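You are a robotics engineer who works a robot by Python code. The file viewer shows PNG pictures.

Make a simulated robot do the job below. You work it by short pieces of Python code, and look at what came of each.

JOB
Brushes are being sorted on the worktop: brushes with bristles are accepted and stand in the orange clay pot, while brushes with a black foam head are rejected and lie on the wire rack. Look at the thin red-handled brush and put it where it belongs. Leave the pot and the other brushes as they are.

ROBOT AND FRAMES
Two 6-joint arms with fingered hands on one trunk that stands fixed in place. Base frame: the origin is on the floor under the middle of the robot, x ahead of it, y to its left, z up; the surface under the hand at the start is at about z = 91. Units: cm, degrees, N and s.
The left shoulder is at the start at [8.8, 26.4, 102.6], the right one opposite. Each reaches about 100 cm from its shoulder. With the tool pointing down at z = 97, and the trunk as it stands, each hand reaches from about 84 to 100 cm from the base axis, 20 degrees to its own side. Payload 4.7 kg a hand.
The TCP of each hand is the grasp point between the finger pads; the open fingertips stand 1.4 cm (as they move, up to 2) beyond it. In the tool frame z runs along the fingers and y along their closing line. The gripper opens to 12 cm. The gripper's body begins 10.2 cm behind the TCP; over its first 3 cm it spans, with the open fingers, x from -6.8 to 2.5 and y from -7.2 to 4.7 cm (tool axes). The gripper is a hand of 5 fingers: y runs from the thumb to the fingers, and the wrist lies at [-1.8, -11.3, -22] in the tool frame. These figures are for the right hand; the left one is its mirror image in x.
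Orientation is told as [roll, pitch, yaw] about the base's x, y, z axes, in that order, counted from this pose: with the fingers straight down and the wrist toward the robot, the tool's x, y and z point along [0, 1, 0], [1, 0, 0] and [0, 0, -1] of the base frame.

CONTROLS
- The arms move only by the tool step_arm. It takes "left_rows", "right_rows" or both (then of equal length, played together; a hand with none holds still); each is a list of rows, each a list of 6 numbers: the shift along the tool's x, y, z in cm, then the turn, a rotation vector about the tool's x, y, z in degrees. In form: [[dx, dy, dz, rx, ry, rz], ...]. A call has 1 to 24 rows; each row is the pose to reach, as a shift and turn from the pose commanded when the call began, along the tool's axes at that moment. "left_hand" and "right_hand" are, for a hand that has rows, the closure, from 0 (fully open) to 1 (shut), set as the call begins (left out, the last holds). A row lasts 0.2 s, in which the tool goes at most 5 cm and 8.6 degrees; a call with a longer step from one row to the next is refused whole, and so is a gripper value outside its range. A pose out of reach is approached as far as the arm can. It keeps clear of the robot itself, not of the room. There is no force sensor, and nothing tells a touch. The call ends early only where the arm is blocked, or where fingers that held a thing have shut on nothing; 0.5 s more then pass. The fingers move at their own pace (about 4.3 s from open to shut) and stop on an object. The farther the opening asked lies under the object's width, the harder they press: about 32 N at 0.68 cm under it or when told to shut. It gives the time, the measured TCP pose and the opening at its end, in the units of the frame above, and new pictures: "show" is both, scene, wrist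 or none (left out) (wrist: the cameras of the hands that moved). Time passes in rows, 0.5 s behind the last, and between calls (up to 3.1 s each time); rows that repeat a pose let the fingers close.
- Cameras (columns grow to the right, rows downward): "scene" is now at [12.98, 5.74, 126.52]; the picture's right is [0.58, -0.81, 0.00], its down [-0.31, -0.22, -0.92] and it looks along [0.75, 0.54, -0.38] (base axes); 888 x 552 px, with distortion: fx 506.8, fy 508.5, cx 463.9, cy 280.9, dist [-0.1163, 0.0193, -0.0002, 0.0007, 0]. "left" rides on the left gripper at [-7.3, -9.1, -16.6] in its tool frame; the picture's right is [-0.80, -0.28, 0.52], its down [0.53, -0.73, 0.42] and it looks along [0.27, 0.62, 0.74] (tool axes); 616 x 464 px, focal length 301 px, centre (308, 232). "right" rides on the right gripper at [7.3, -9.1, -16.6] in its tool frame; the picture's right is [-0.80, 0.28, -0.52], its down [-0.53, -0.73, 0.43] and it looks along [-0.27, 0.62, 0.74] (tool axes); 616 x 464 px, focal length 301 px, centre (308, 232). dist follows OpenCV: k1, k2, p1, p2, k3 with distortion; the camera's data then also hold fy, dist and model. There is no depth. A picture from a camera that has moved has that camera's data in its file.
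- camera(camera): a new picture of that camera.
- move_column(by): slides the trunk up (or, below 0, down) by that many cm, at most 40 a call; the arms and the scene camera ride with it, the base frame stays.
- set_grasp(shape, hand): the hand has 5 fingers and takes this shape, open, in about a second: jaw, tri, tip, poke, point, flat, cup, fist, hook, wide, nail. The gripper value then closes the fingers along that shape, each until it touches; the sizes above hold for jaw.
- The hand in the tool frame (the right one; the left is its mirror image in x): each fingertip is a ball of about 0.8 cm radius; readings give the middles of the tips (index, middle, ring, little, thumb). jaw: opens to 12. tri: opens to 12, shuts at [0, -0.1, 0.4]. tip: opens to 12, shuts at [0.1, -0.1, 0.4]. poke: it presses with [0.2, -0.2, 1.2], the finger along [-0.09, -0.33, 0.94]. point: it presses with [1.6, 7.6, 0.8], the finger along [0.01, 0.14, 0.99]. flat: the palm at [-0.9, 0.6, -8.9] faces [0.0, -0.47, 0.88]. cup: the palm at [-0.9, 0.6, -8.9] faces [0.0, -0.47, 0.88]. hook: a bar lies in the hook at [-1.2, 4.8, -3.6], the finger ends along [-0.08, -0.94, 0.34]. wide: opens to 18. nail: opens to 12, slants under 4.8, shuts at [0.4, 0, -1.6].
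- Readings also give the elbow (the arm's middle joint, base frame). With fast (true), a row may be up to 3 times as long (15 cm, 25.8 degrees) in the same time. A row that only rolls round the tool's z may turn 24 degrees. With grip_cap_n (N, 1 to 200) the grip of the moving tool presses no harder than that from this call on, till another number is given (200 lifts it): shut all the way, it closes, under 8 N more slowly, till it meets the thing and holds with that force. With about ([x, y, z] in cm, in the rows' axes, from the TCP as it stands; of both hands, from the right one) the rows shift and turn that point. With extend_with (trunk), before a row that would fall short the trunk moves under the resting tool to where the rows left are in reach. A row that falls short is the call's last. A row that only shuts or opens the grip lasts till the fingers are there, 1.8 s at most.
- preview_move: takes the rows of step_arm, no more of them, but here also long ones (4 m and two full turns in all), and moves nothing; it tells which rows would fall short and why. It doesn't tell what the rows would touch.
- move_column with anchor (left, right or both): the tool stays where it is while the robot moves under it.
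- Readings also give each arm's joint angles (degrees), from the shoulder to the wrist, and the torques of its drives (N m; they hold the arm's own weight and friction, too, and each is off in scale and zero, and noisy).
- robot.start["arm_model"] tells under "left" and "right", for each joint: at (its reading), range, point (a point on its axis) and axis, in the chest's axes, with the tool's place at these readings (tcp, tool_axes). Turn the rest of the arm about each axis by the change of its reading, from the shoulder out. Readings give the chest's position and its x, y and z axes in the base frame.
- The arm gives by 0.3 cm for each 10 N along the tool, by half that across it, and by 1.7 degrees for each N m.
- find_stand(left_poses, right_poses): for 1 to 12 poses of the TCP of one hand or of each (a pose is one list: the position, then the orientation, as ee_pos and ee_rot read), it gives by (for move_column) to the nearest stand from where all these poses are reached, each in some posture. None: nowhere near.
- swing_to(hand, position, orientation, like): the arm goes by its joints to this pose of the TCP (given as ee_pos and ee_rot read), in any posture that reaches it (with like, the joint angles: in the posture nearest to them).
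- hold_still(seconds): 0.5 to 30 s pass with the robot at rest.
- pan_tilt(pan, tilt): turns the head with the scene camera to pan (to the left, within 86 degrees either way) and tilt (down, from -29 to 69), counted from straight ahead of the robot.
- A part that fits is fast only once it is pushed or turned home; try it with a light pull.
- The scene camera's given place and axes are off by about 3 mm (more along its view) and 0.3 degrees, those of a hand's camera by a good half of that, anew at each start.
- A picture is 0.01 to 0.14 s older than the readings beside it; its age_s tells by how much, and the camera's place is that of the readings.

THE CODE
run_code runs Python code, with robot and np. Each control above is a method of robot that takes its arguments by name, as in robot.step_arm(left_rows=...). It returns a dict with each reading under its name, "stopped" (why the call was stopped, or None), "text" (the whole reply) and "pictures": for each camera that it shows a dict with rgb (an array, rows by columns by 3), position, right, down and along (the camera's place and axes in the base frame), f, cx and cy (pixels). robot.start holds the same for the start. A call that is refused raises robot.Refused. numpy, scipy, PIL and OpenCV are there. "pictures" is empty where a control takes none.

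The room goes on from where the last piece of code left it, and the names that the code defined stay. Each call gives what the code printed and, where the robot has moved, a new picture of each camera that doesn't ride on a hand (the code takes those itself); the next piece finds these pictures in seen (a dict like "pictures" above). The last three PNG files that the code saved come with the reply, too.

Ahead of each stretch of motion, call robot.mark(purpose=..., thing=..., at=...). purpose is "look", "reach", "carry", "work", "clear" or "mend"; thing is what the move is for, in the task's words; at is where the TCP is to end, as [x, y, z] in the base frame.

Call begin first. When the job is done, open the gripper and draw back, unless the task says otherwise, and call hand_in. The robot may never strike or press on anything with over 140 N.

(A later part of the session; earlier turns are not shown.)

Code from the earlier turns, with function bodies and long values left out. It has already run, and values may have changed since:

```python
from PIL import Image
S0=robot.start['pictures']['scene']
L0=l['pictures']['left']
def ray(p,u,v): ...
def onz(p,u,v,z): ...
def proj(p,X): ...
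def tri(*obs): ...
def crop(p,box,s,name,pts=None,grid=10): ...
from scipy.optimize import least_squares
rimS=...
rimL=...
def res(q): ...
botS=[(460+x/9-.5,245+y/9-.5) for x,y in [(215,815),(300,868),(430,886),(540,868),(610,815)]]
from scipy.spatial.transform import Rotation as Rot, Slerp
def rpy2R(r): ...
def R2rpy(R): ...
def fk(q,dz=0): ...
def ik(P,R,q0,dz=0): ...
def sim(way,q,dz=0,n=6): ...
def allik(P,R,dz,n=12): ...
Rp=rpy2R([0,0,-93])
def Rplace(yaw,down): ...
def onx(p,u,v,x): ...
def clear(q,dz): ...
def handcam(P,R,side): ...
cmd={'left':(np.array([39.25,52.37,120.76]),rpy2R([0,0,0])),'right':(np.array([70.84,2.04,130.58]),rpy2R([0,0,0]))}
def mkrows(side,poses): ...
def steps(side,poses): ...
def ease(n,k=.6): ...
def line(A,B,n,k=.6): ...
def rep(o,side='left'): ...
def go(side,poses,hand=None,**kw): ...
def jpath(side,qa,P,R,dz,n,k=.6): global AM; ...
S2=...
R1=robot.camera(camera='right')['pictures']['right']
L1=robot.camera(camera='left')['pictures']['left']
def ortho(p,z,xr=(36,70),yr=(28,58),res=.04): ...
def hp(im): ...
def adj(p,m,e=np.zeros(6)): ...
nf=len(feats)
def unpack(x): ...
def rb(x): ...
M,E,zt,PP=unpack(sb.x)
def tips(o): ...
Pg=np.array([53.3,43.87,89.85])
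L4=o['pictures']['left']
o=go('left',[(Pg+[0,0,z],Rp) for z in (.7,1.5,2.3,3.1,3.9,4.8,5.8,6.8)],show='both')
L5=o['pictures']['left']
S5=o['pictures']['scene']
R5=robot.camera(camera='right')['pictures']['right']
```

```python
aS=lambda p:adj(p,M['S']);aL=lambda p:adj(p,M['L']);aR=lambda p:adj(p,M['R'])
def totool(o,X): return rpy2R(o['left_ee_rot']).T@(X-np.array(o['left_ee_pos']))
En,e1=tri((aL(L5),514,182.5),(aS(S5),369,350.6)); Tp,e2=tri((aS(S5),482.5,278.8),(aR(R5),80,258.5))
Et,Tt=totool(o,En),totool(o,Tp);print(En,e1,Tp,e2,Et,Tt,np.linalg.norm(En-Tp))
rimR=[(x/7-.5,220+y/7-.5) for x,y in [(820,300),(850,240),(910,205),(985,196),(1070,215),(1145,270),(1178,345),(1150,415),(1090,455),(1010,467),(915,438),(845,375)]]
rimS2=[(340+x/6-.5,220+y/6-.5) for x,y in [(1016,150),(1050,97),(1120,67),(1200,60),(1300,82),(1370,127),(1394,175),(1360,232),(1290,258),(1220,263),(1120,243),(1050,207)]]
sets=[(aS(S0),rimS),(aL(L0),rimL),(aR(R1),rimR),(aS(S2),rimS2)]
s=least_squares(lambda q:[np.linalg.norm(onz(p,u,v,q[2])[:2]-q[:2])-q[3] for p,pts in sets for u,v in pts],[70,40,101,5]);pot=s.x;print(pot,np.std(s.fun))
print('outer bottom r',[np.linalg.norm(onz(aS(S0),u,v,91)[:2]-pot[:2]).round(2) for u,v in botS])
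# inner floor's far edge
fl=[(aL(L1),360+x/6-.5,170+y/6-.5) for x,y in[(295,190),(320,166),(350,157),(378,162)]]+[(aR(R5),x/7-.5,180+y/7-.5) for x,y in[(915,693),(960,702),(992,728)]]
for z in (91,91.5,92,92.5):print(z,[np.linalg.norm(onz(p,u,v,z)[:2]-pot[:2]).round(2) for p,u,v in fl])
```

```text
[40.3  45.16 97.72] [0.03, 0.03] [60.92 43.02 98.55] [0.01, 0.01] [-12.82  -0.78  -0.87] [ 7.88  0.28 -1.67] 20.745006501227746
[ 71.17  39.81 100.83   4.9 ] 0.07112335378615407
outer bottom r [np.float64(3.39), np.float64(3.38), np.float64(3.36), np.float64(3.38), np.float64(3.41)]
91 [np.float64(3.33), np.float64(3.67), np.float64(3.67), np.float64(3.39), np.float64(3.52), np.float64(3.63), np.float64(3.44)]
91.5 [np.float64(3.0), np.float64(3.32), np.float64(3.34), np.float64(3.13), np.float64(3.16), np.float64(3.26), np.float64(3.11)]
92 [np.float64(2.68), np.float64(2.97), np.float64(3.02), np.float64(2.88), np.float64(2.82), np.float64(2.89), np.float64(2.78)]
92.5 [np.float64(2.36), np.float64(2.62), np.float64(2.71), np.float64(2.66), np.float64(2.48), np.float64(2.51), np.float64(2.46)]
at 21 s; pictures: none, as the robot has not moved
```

```python
ax=(Tt-Et)/np.linalg.norm(Tt-Et)
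Rf=Rplace(-5,31.5); d=Rf@ax; print('axis',d,'tilt',np.degrees(np.arccos(d[2])))
u=d[:2]/np.linalg.norm(d[:2])
F0=cmd['left'][0]+Rp@Et; F1=np.r_[pot[:2]+u*.1+[.15,.15],103.6]; Fc=np.array([56,42.5,106.5])
sl=Slerp([0,1],Rot.from_matrix([Rp,Rf]));poses=[]
q=np.array(o['left_joint angles'])
for t in ease(20,.85):
    F=(1-t)**2*F0+2*t*(1-t)*Fc+t*t*F1;R=sl(min(t,1)).as_matrix();poses.append((F-R@Et,R))
for P,R in poses[1::2]:
    q,e=ik(P,R,q,18);print(P,'foot',P+R@Et,'tip',P+R@Tt,q.round(0),round(e,2))
Fend=np.r_[pot[:2]-u*1.2,92.0];qe,e=ik(Fend-Rf@Et,Rf,q,18);print(Fend-Rf@Et,qe,e,clear(qe,18))
print(steps('left',poses))
pv=robot.preview_move(left_rows=mkrows('left',poses)); print(pv['text'])
if 'every row is in reach' in pv['text']:
    robot.mark(purpose="carry",thing="thin red-handled brush",at=[float(x) for x in (Fend-Rf@Et).round(1)])
    o=go('left',poses,show='both')
    L6=o['pictures']['left'];S6=o['pictures']['scene'];R6=robot.camera(camera='right')['pictures']['right']
    def brush(o): return np.array(o['left_ee_pos'])+np.array([Et,Tt])@rpy2R(o['left_ee_rot']).T
    rim=np.array([[pot[0]+pot[3]*np.cos(a),pot[1]+pot[3]*np.sin(a),pot[2]] for a in np.linspace(0,6.28,24)])
    pts=np.r_[brush(o),rim];print(brush(o))
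    crop(L6,(260,100,616,400),4,'a.png',proj(aL(L6),pts),grid=20)
    crop(S6,(440,60,660,320),5,'b.png',proj(aS(S6),pts),grid=20)
    crop(R6,(90,150,270,320),6,'c.png',proj(aR(R6),pts))
```

```text
axis [ 0.48 -0.09  0.87] tilt 29.425326589072423
[54.52 43.63 97.84] foot [41.74 45.1  98.2 ] tip [62.3  42.94 99.82] [  32.   57.    0.   96.  100. -107.  -61.] 0.0
[ 56.97  43.16 100.16] foot [44.2  44.66 99.48] tip [ 64.56  42.45 102.77] [  35.   57.    0.   95.   99. -106.  -62.] 0.0
[ 60.21  42.51 103.13] foot [ 47.6   44.05 101.01] tip [ 67.46  41.81 106.57] [  39.   57.    0.   94.   98. -103.  -65.] 0.0
[ 63.85  41.77 106.23] foot [ 51.64  43.33 102.44] tip [ 70.57  41.07 110.61] [  42.   56.    0.   92.   95. -100.  -68.] 0.0
[ 67.52  41.   109.04] foot [ 55.99  42.57 103.53] tip [ 73.55  40.32 114.35] [ 45.  55.   0.  91.  93. -95. -73.] 0.0
[ 70.95  40.26 111.27] foot [ 60.33  41.81 104.15] tip [ 76.16  39.62 117.39] [ 47.  54.   0.  90.  90. -90. -78.] 0.0
[ 73.94  39.6  112.78] foot [ 64.36  41.13 104.31] tip [ 78.28  39.   119.54] [ 48.  53.   0.  89.  88. -85. -83.] 0.0
[ 76.32  39.07 113.62] foot [ 67.76  40.55 104.12] tip [ 79.88  38.51 120.84] [ 48.  52.   0.  88.  86. -80. -88.] 0.0
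[ 77.97  38.7  113.98] foot [ 70.22  40.14 103.81] tip [ 80.93  38.16 121.46] [ 47.  51.   0.  88.  86. -76. -91.] 0.0
[ 78.76  38.52 114.08] foot [ 71.41  39.94 103.6 ] tip [ 81.42  38.   121.67] [ 47.  50.   0.  87.  85. -74. -93.] 0.0
[ 77.33  38.61 102.48] [  35.29   46.66    0.     90.34   84.29  -66.88 -100.44] 2.1897999779251763e-14 [np.float64(8.9), np.float64(8.9), np.float64(12.2)]
(np.float64(2.430294213135134), np.float64(4.157907047075993))
every row is in reach
left fingertips at the last pose, as now bent (base frame): [[76.9, 37.5, 114.7], [73.5, 39.2, 118.6], [73.8, 39.4, 120.8], [73.9, 39.5, 122.3], [77.1, 39.8, 114.9]]
stopped None
clock 26.7
left_ee_pos [78.52, 38.43, 114.2]
left_ee_rot [58.6, 0.0, -95.1]
left_gripper_width 0.65
left_fingertips [[-0.44, 1.03, -1.64], [0.93, -0.46, -6.67], [3.05, -0.58, -7.57], [4.49, -0.82, -8.34], [-0.34, -1.28, -1.67]]
left_joint angles [46.6, 50.9, 0.0, 89.7, 85.4, -73.4, -91.7]
left_joint torques [22.88, 17.27, 0.41, 4.5, 0.5, 1.8, 0.16]
left_elbow [36.59, 55.48, 106.01]
chest position [0.6, 0.14, 119.74]
[[ 71.19  39.87 103.71]
 [ 81.16  37.91 121.8 ]]
at 27 s; pictures: scene, a.png, b.png, c.png
```

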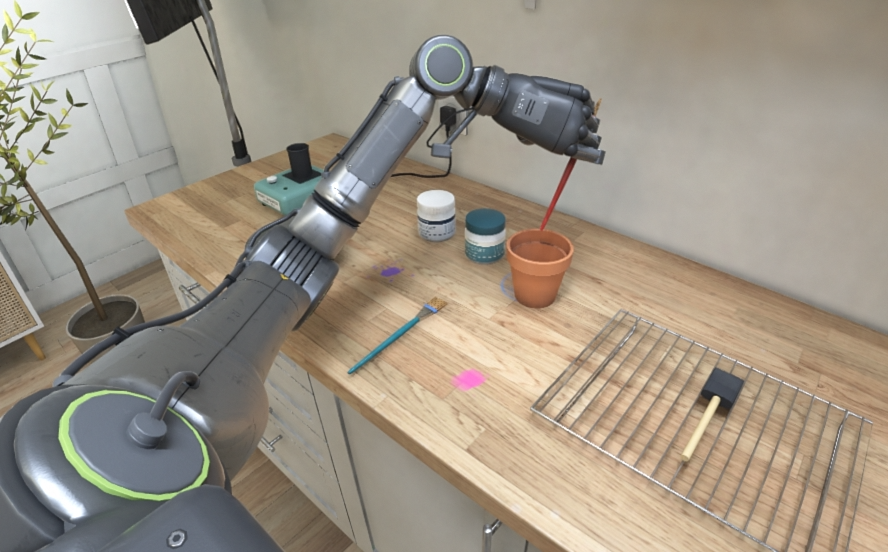

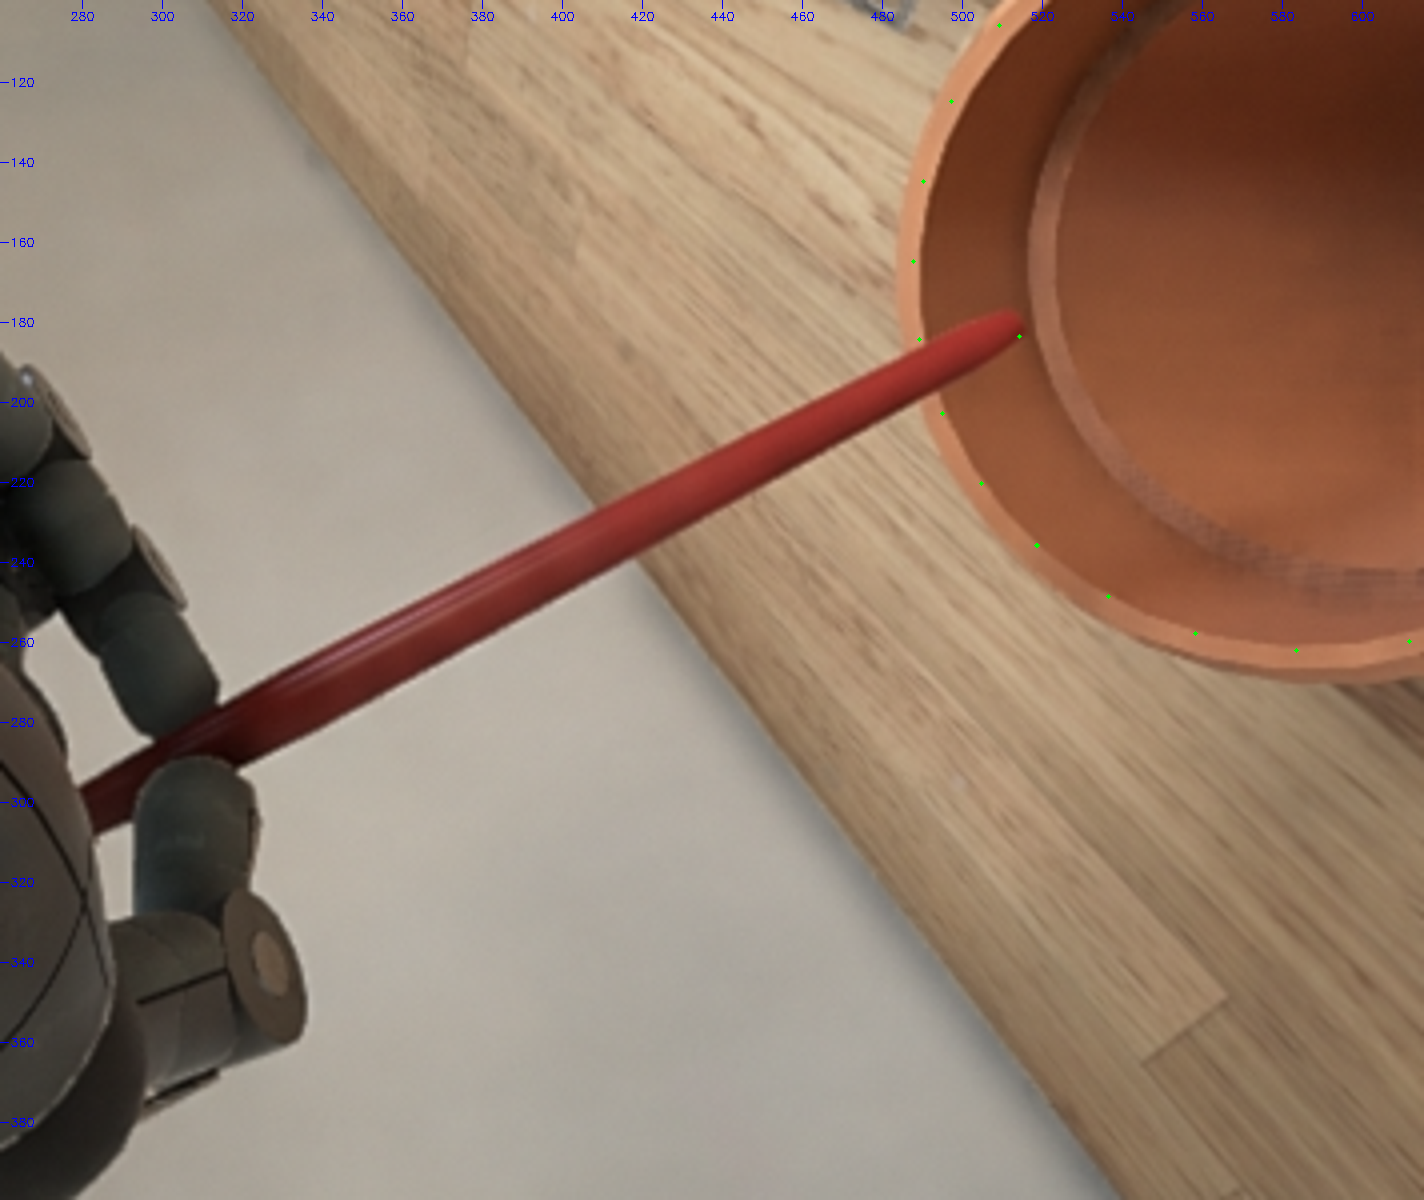

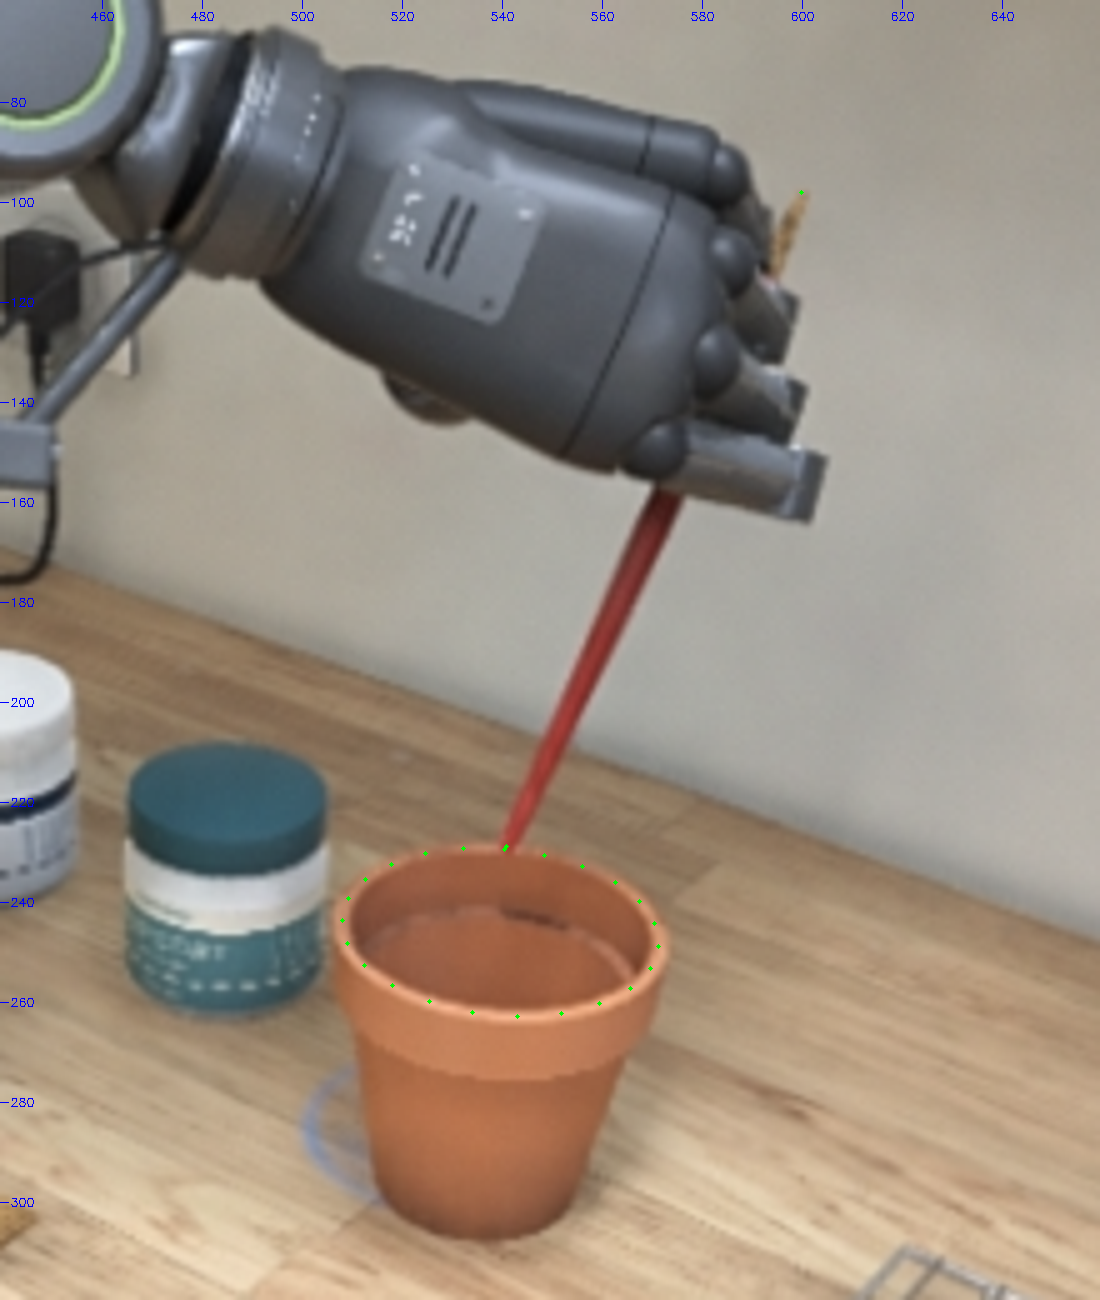

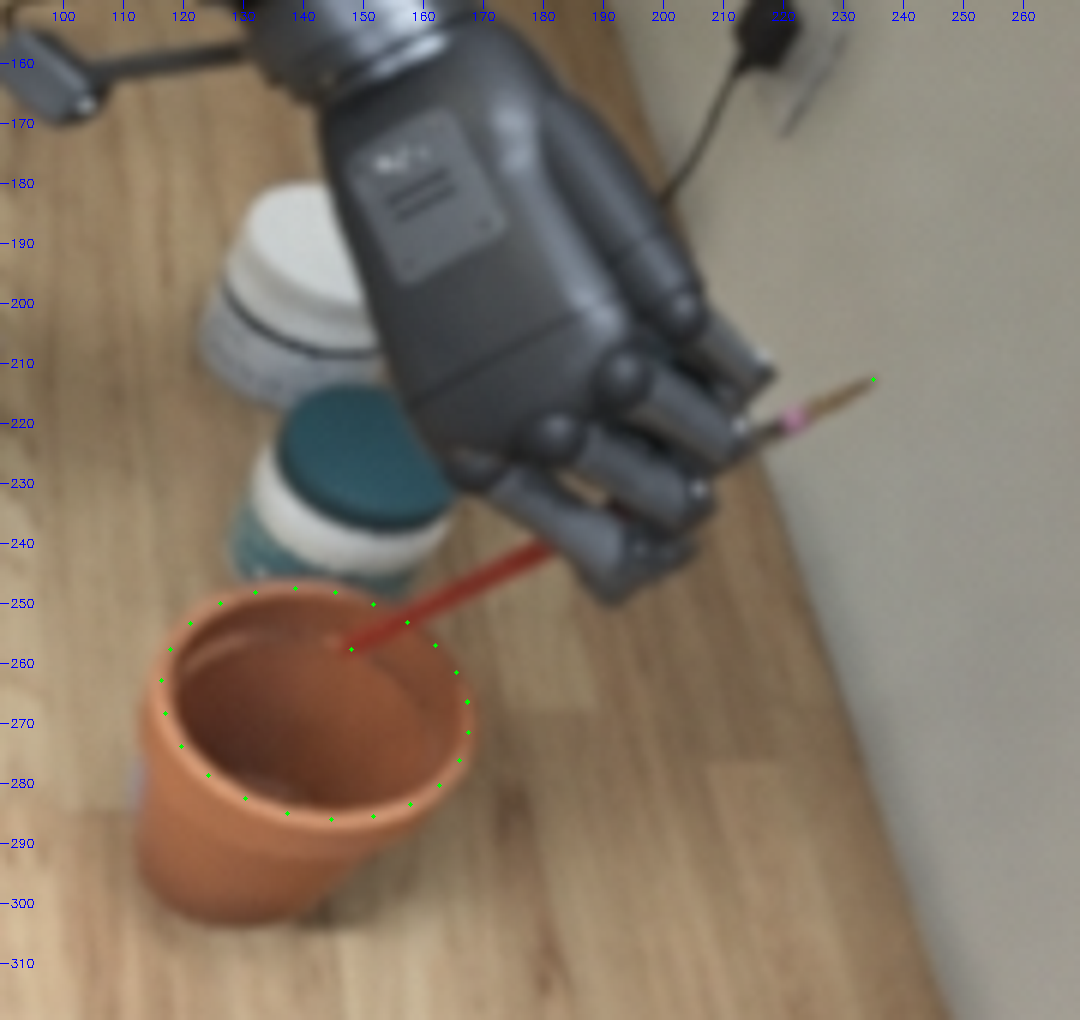

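```python
Pe=Fend+[.25,.1,0]-Rf@Et
o=go('left',line(cmd['left'],(Pe,Rf),12,.9),show='both')
L7=o['pictures']['left'];S7=o['pictures']['scene'];R7=robot.camera(camera='right')['pictures']['right']
pts=np.r_[brush(o),rim];print(brush(o))
crop(L7,(240,100,616,400),4,'a.png',proj(aL(L7),pts),grid=20)
crop(S7,(440,130,660,320),5,'b.png',proj(aS(S7),pts),grid=20)
crop(R7,(70,170,250,320),6,'c.png',proj(aR(R7),pts))
```

```text
stopped None
clock 29.5
left_ee_pos [77.44, 38.64, 102.64]
left_ee_rot [58.6, 0.0, -95.1]
left_gripper_width 0.65
left_fingertips [[-0.44, 1.03, -1.64], [0.93, -0.46, -6.67], [3.05, -0.58, -7.57], [4.49, -0.82, -8.34], [-0.34, -1.28, -1.67]]
left_joint angles [35.1, 47.1, 0.0, 91.8, 84.2, -66.7, -99.3]
left_joint torques [21.79, 16.42, -0.26, 5.53, 0.75, 1.67, 0.1]
left_elbow [32.19, 55.56, 99.21]
chest position [0.58, 0.14, 119.74]
[[ 70.11  40.08  92.15]
 [ 80.08  38.12 110.24]]
at 29 s; pictures: scene, a.png, b.png, c.png
```

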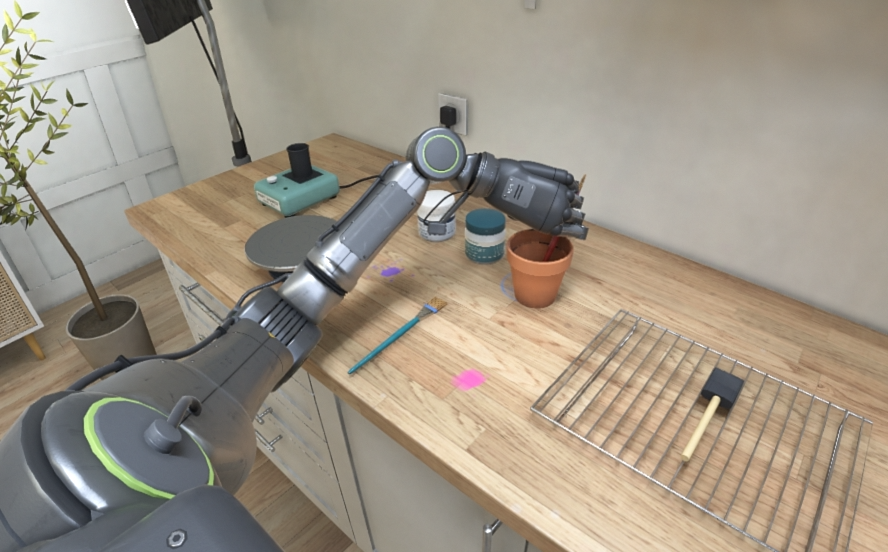

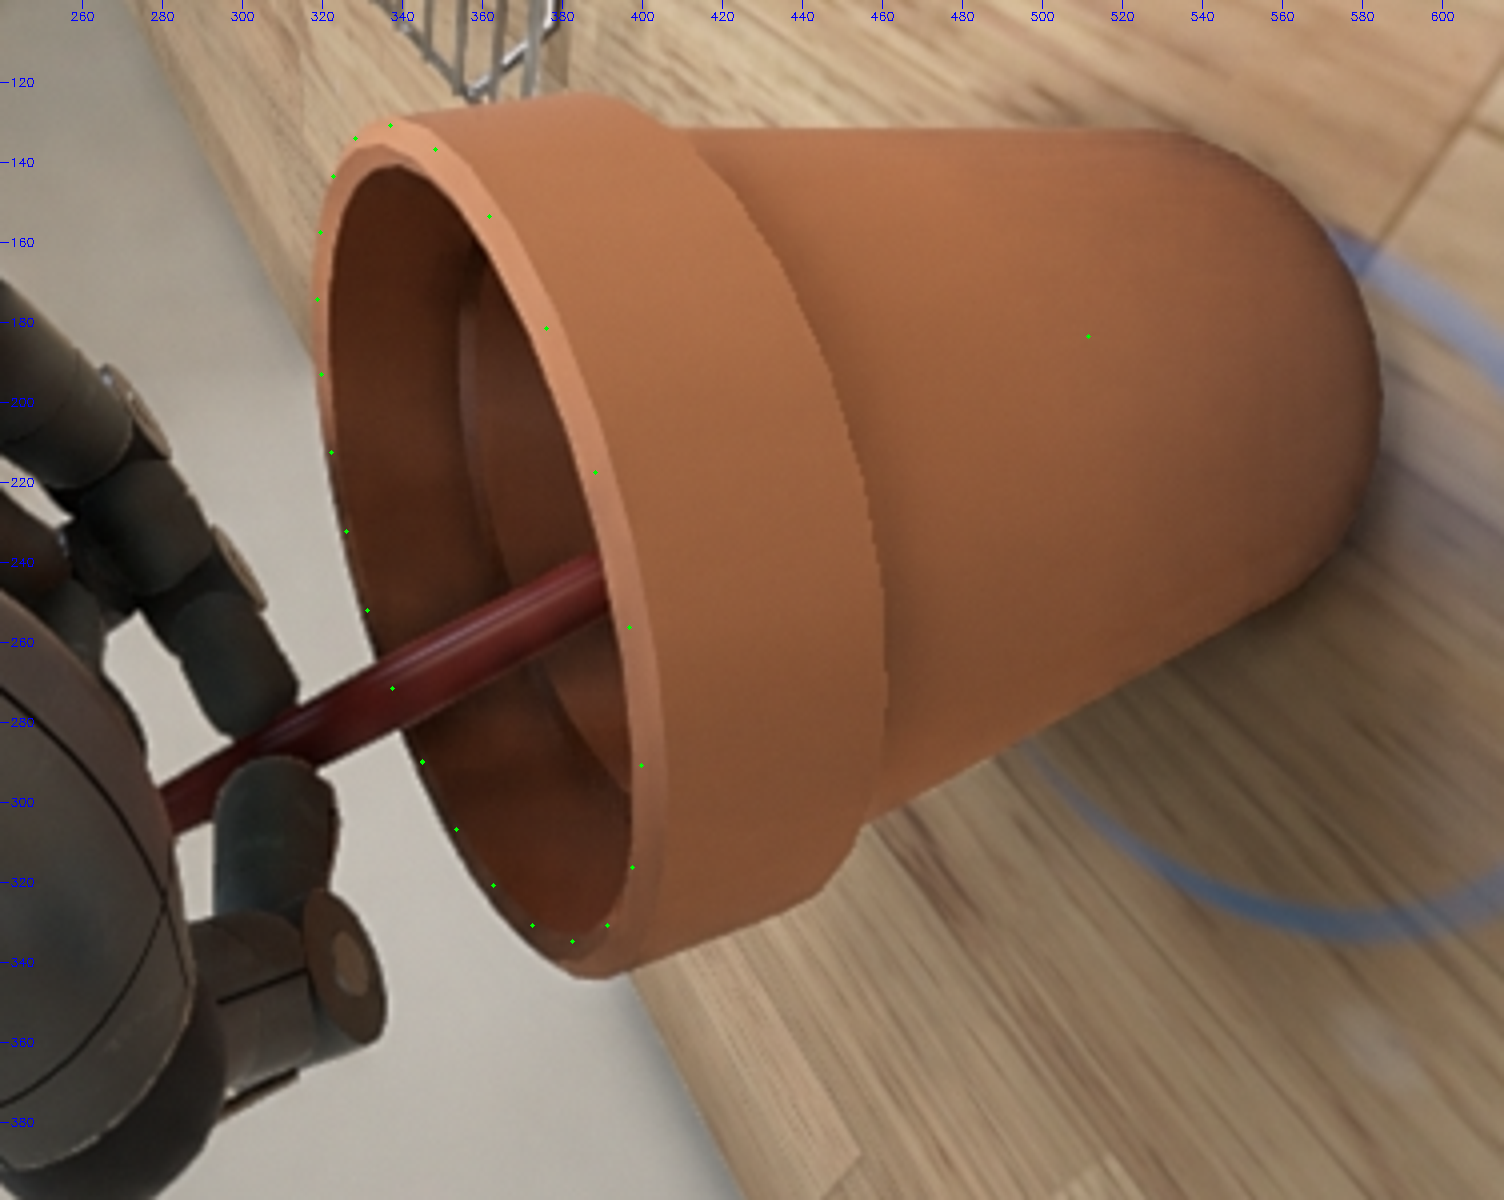

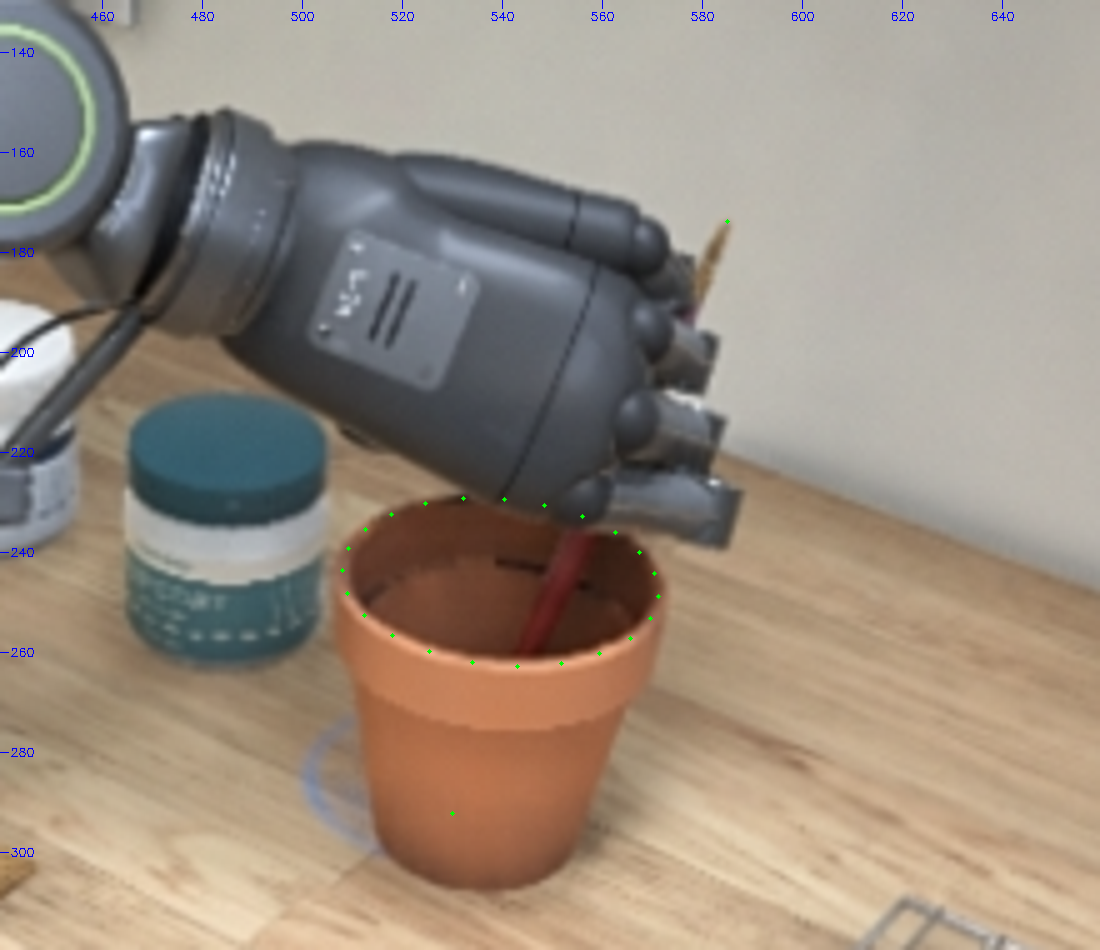

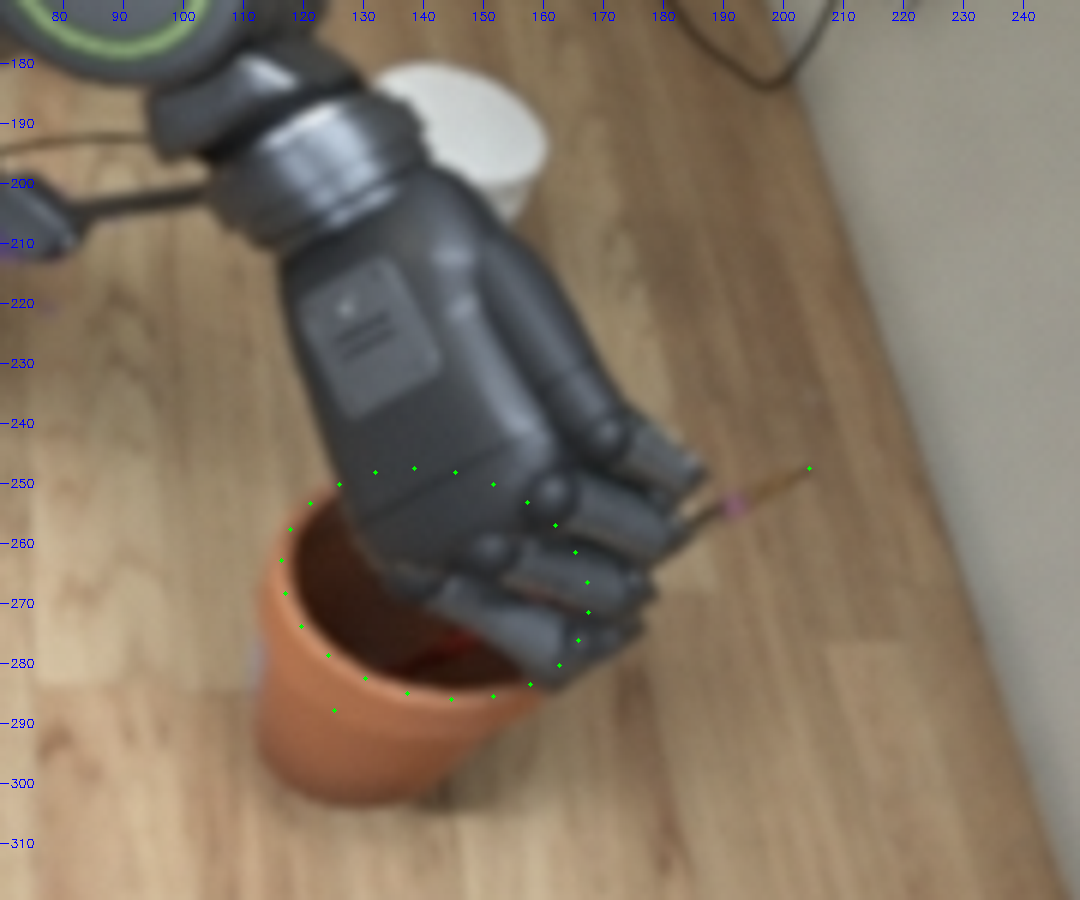

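```python
Pr=Pe+[0,0,-.25]
Pback=Pr+np.array([-14,3,12.])
robot.mark(purpose="clear",thing="thin red-handled brush",at=[float(x) for x in Pback.round(1)])
o=go('left',line(cmd['left'],(Pr,Rf),4,0),hand=0.68,show='both')
L8=robot.camera(camera='left')['pictures']['left'];R8=robot.camera(camera='right')['pictures']['right']
crop(L8,(240,100,616,400),4,'a.png',proj(aL(L8),pts),grid=20)
crop(R8,(70,170,250,320),6,'c.png',proj(aR(R8),pts))
```

```text
stopped None
clock 31.7
left_ee_pos [77.56, 38.67, 102.33]
left_ee_rot [58.6, 0.0, -95.1]
left_gripper_width 3.87
left_fingertips [[-0.28, 2.84, -1.49], [1.01, -0.35, -5.7], [2.97, -0.8, -6.57], [4.25, -0.99, -7.46], [-0.28, -2.83, -1.73]]
left_joint angles [34.9, 47.0, 0.0, 91.7, 84.2, -66.6, -99.5]
left_joint torques [21.52, 16.33, -0.04, 5.83, 0.84, 1.66, 0.22]
left_elbow [32.16, 55.3, 99.04]
chest position [0.58, 0.14, 119.74]
at 32 s; pictures: scene, a.png, c.png
```

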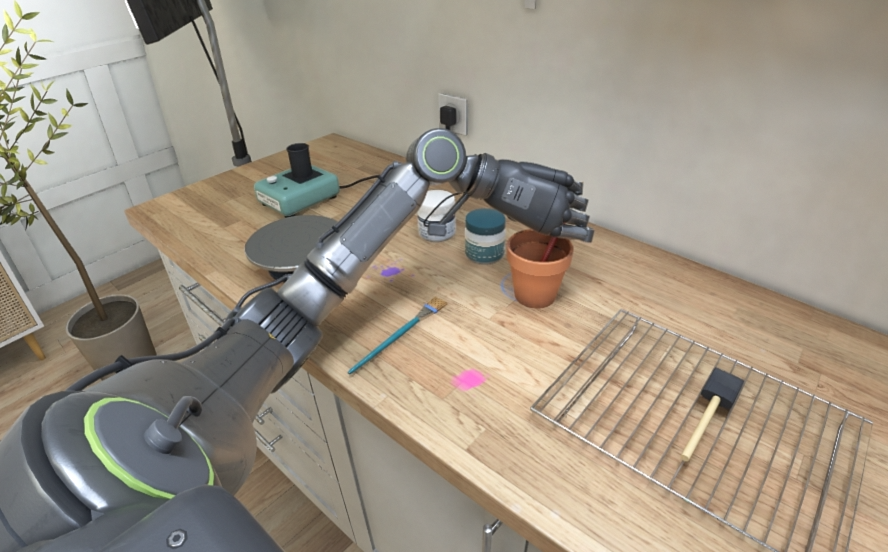

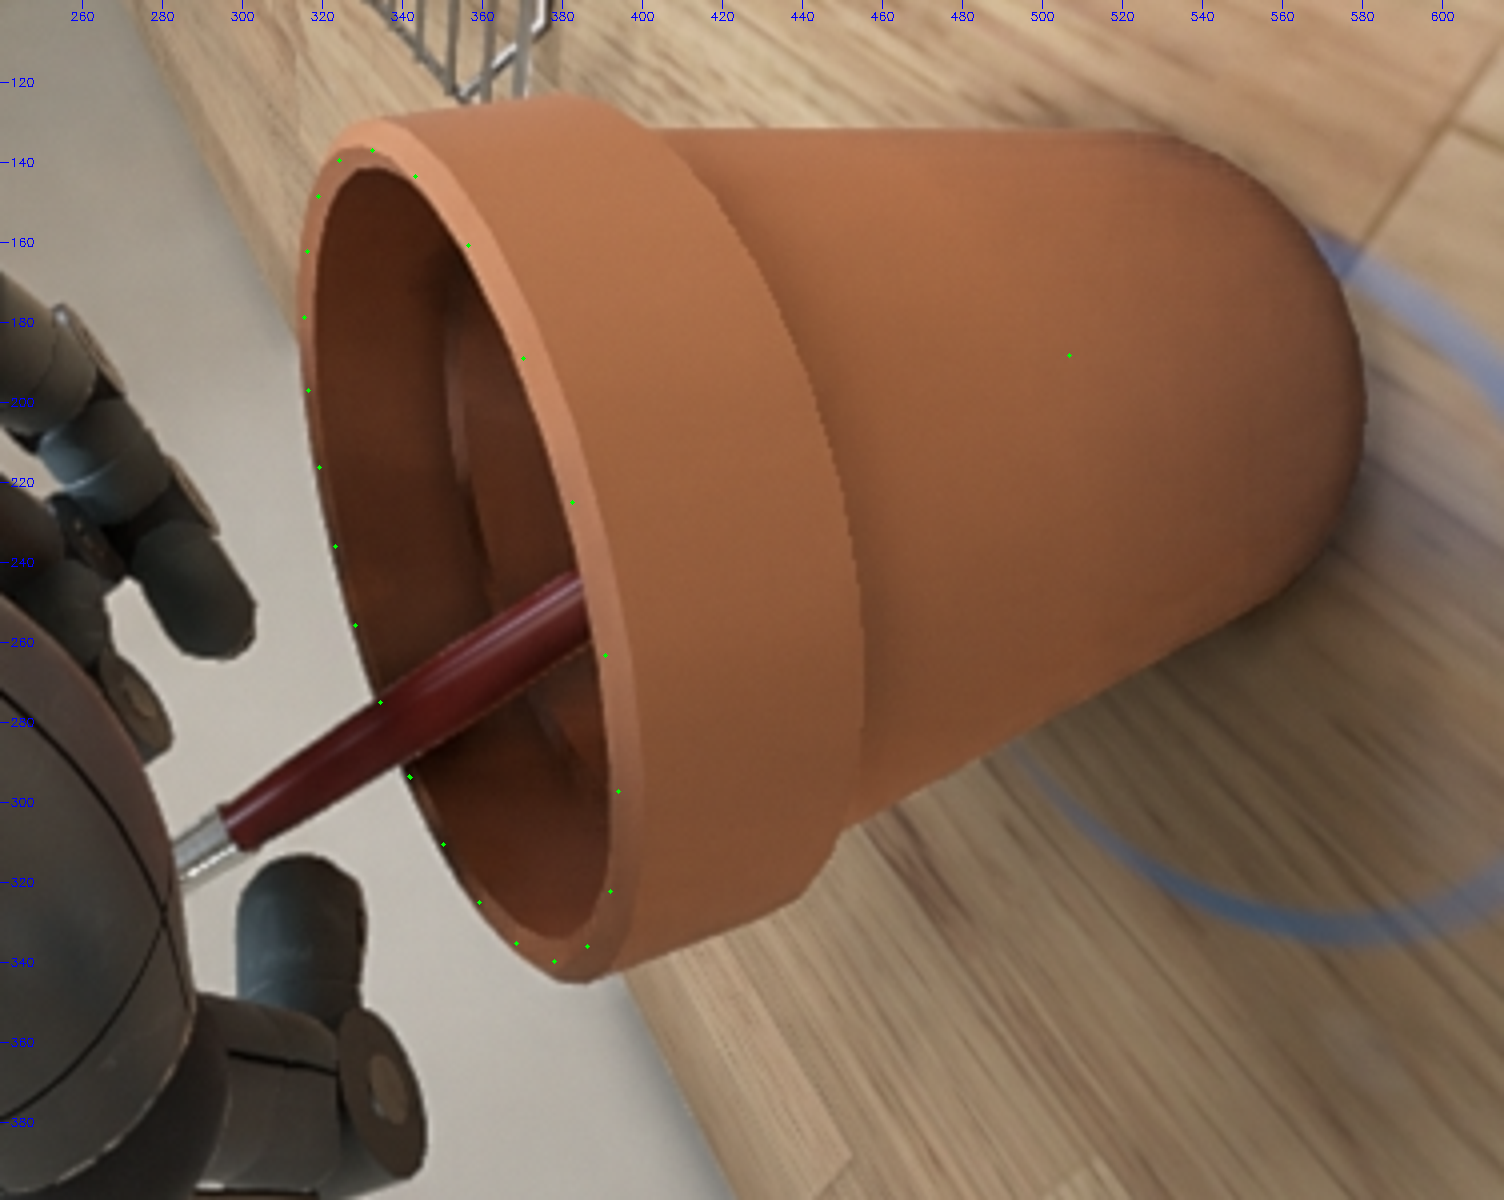

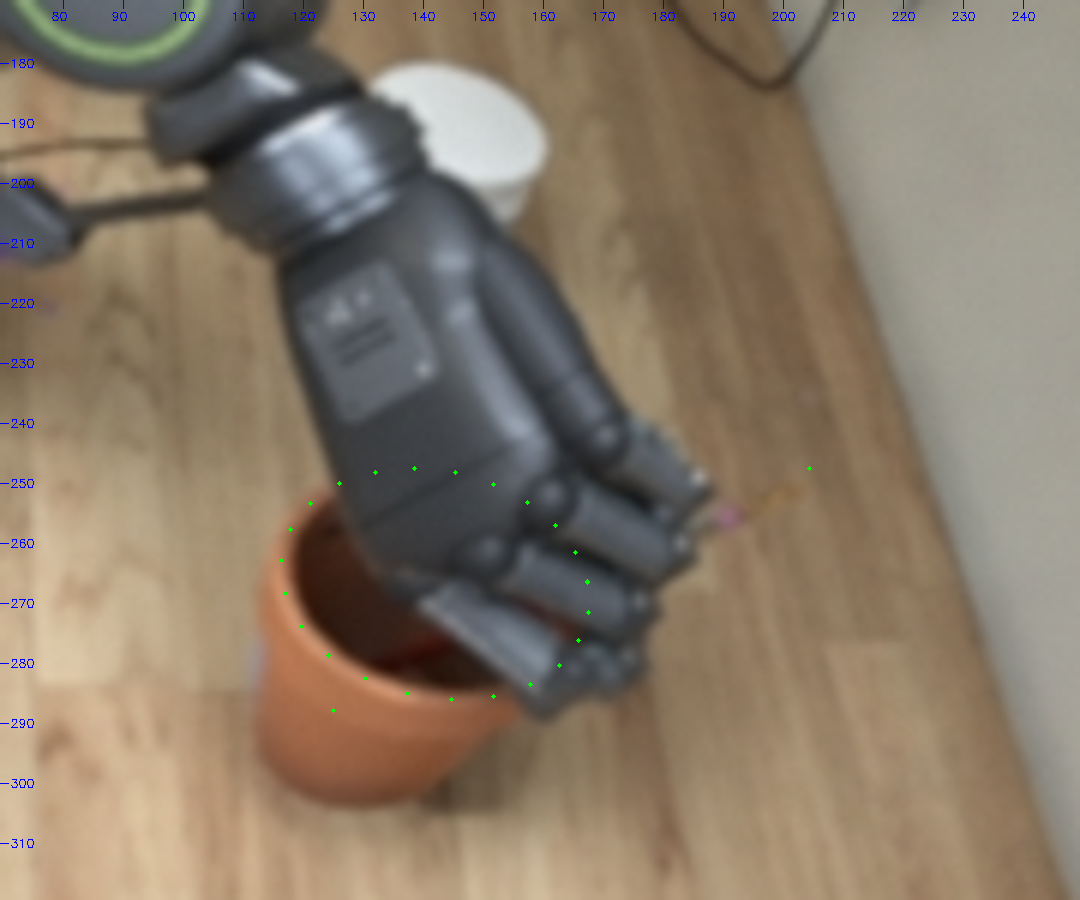

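```python
Pback=Pr+np.array([-16,1.8,12.])
poses=line(cmd['left'],(Pback,Rf),13,.6)
pv=robot.preview_move(left_rows=mkrows('left',poses)); print(pv['text'])
if 'every row is in reach' in pv['text']:
    robot.mark(purpose="clear",thing="thin red-handled brush",at=[float(x) for x in Pback.round(1)])
    o=go('left',poses,hand=0.0,show='both')
    L9=o['pictures']['left'];S9=o['pictures']['scene'];R9=robot.camera(camera='right')['pictures']['right']
    Image.fromarray(L9['rgb']).resize((1232,928),Image.BICUBIC).save('a.png')
    crop(S9,(340,140,640,400),5,'b.png',proj(aS(S9),np.r_[rim,PP[nf+1:nf+4]]),grid=20)
    crop(R9,(70,170,250,320),6,'c.png',proj(aR(R9),rim))
```

```text
every row is in reach
left fingertips at the last pose, as now bent (base frame): [[59.8, 37.7, 115.0], [57.2, 41.2, 118.2], [57.5, 41.5, 120.4], [57.5, 41.7, 121.9], [60.1, 43.3, 115.1]]
stopped None
clock 35.1
left_ee_pos [61.61, 40.38, 114.46]
left_ee_rot [58.6, -0.1, -95.1]
left_gripper_width 10.95
left_fingertips [[-0.03, 6.86, 0.32], [1.01, -0.35, -5.7], [2.98, -0.85, -6.63], [4.25, -0.99, -7.46], [0.02, -6.92, 0.2]]
left_joint angles [21.7, 80.7, 0.0, 117.1, 105.7, -47.6, -83.3]
left_joint torques [12.6, 21.19, 0.13, 0.26, 0.47, 1.95, 0.12]
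left_elbow [17.82, 68.08, 115.36]
chest position [0.47, 0.29, 119.76]
at 36 s; pictures: scene, a.png, b.png, c.png
```

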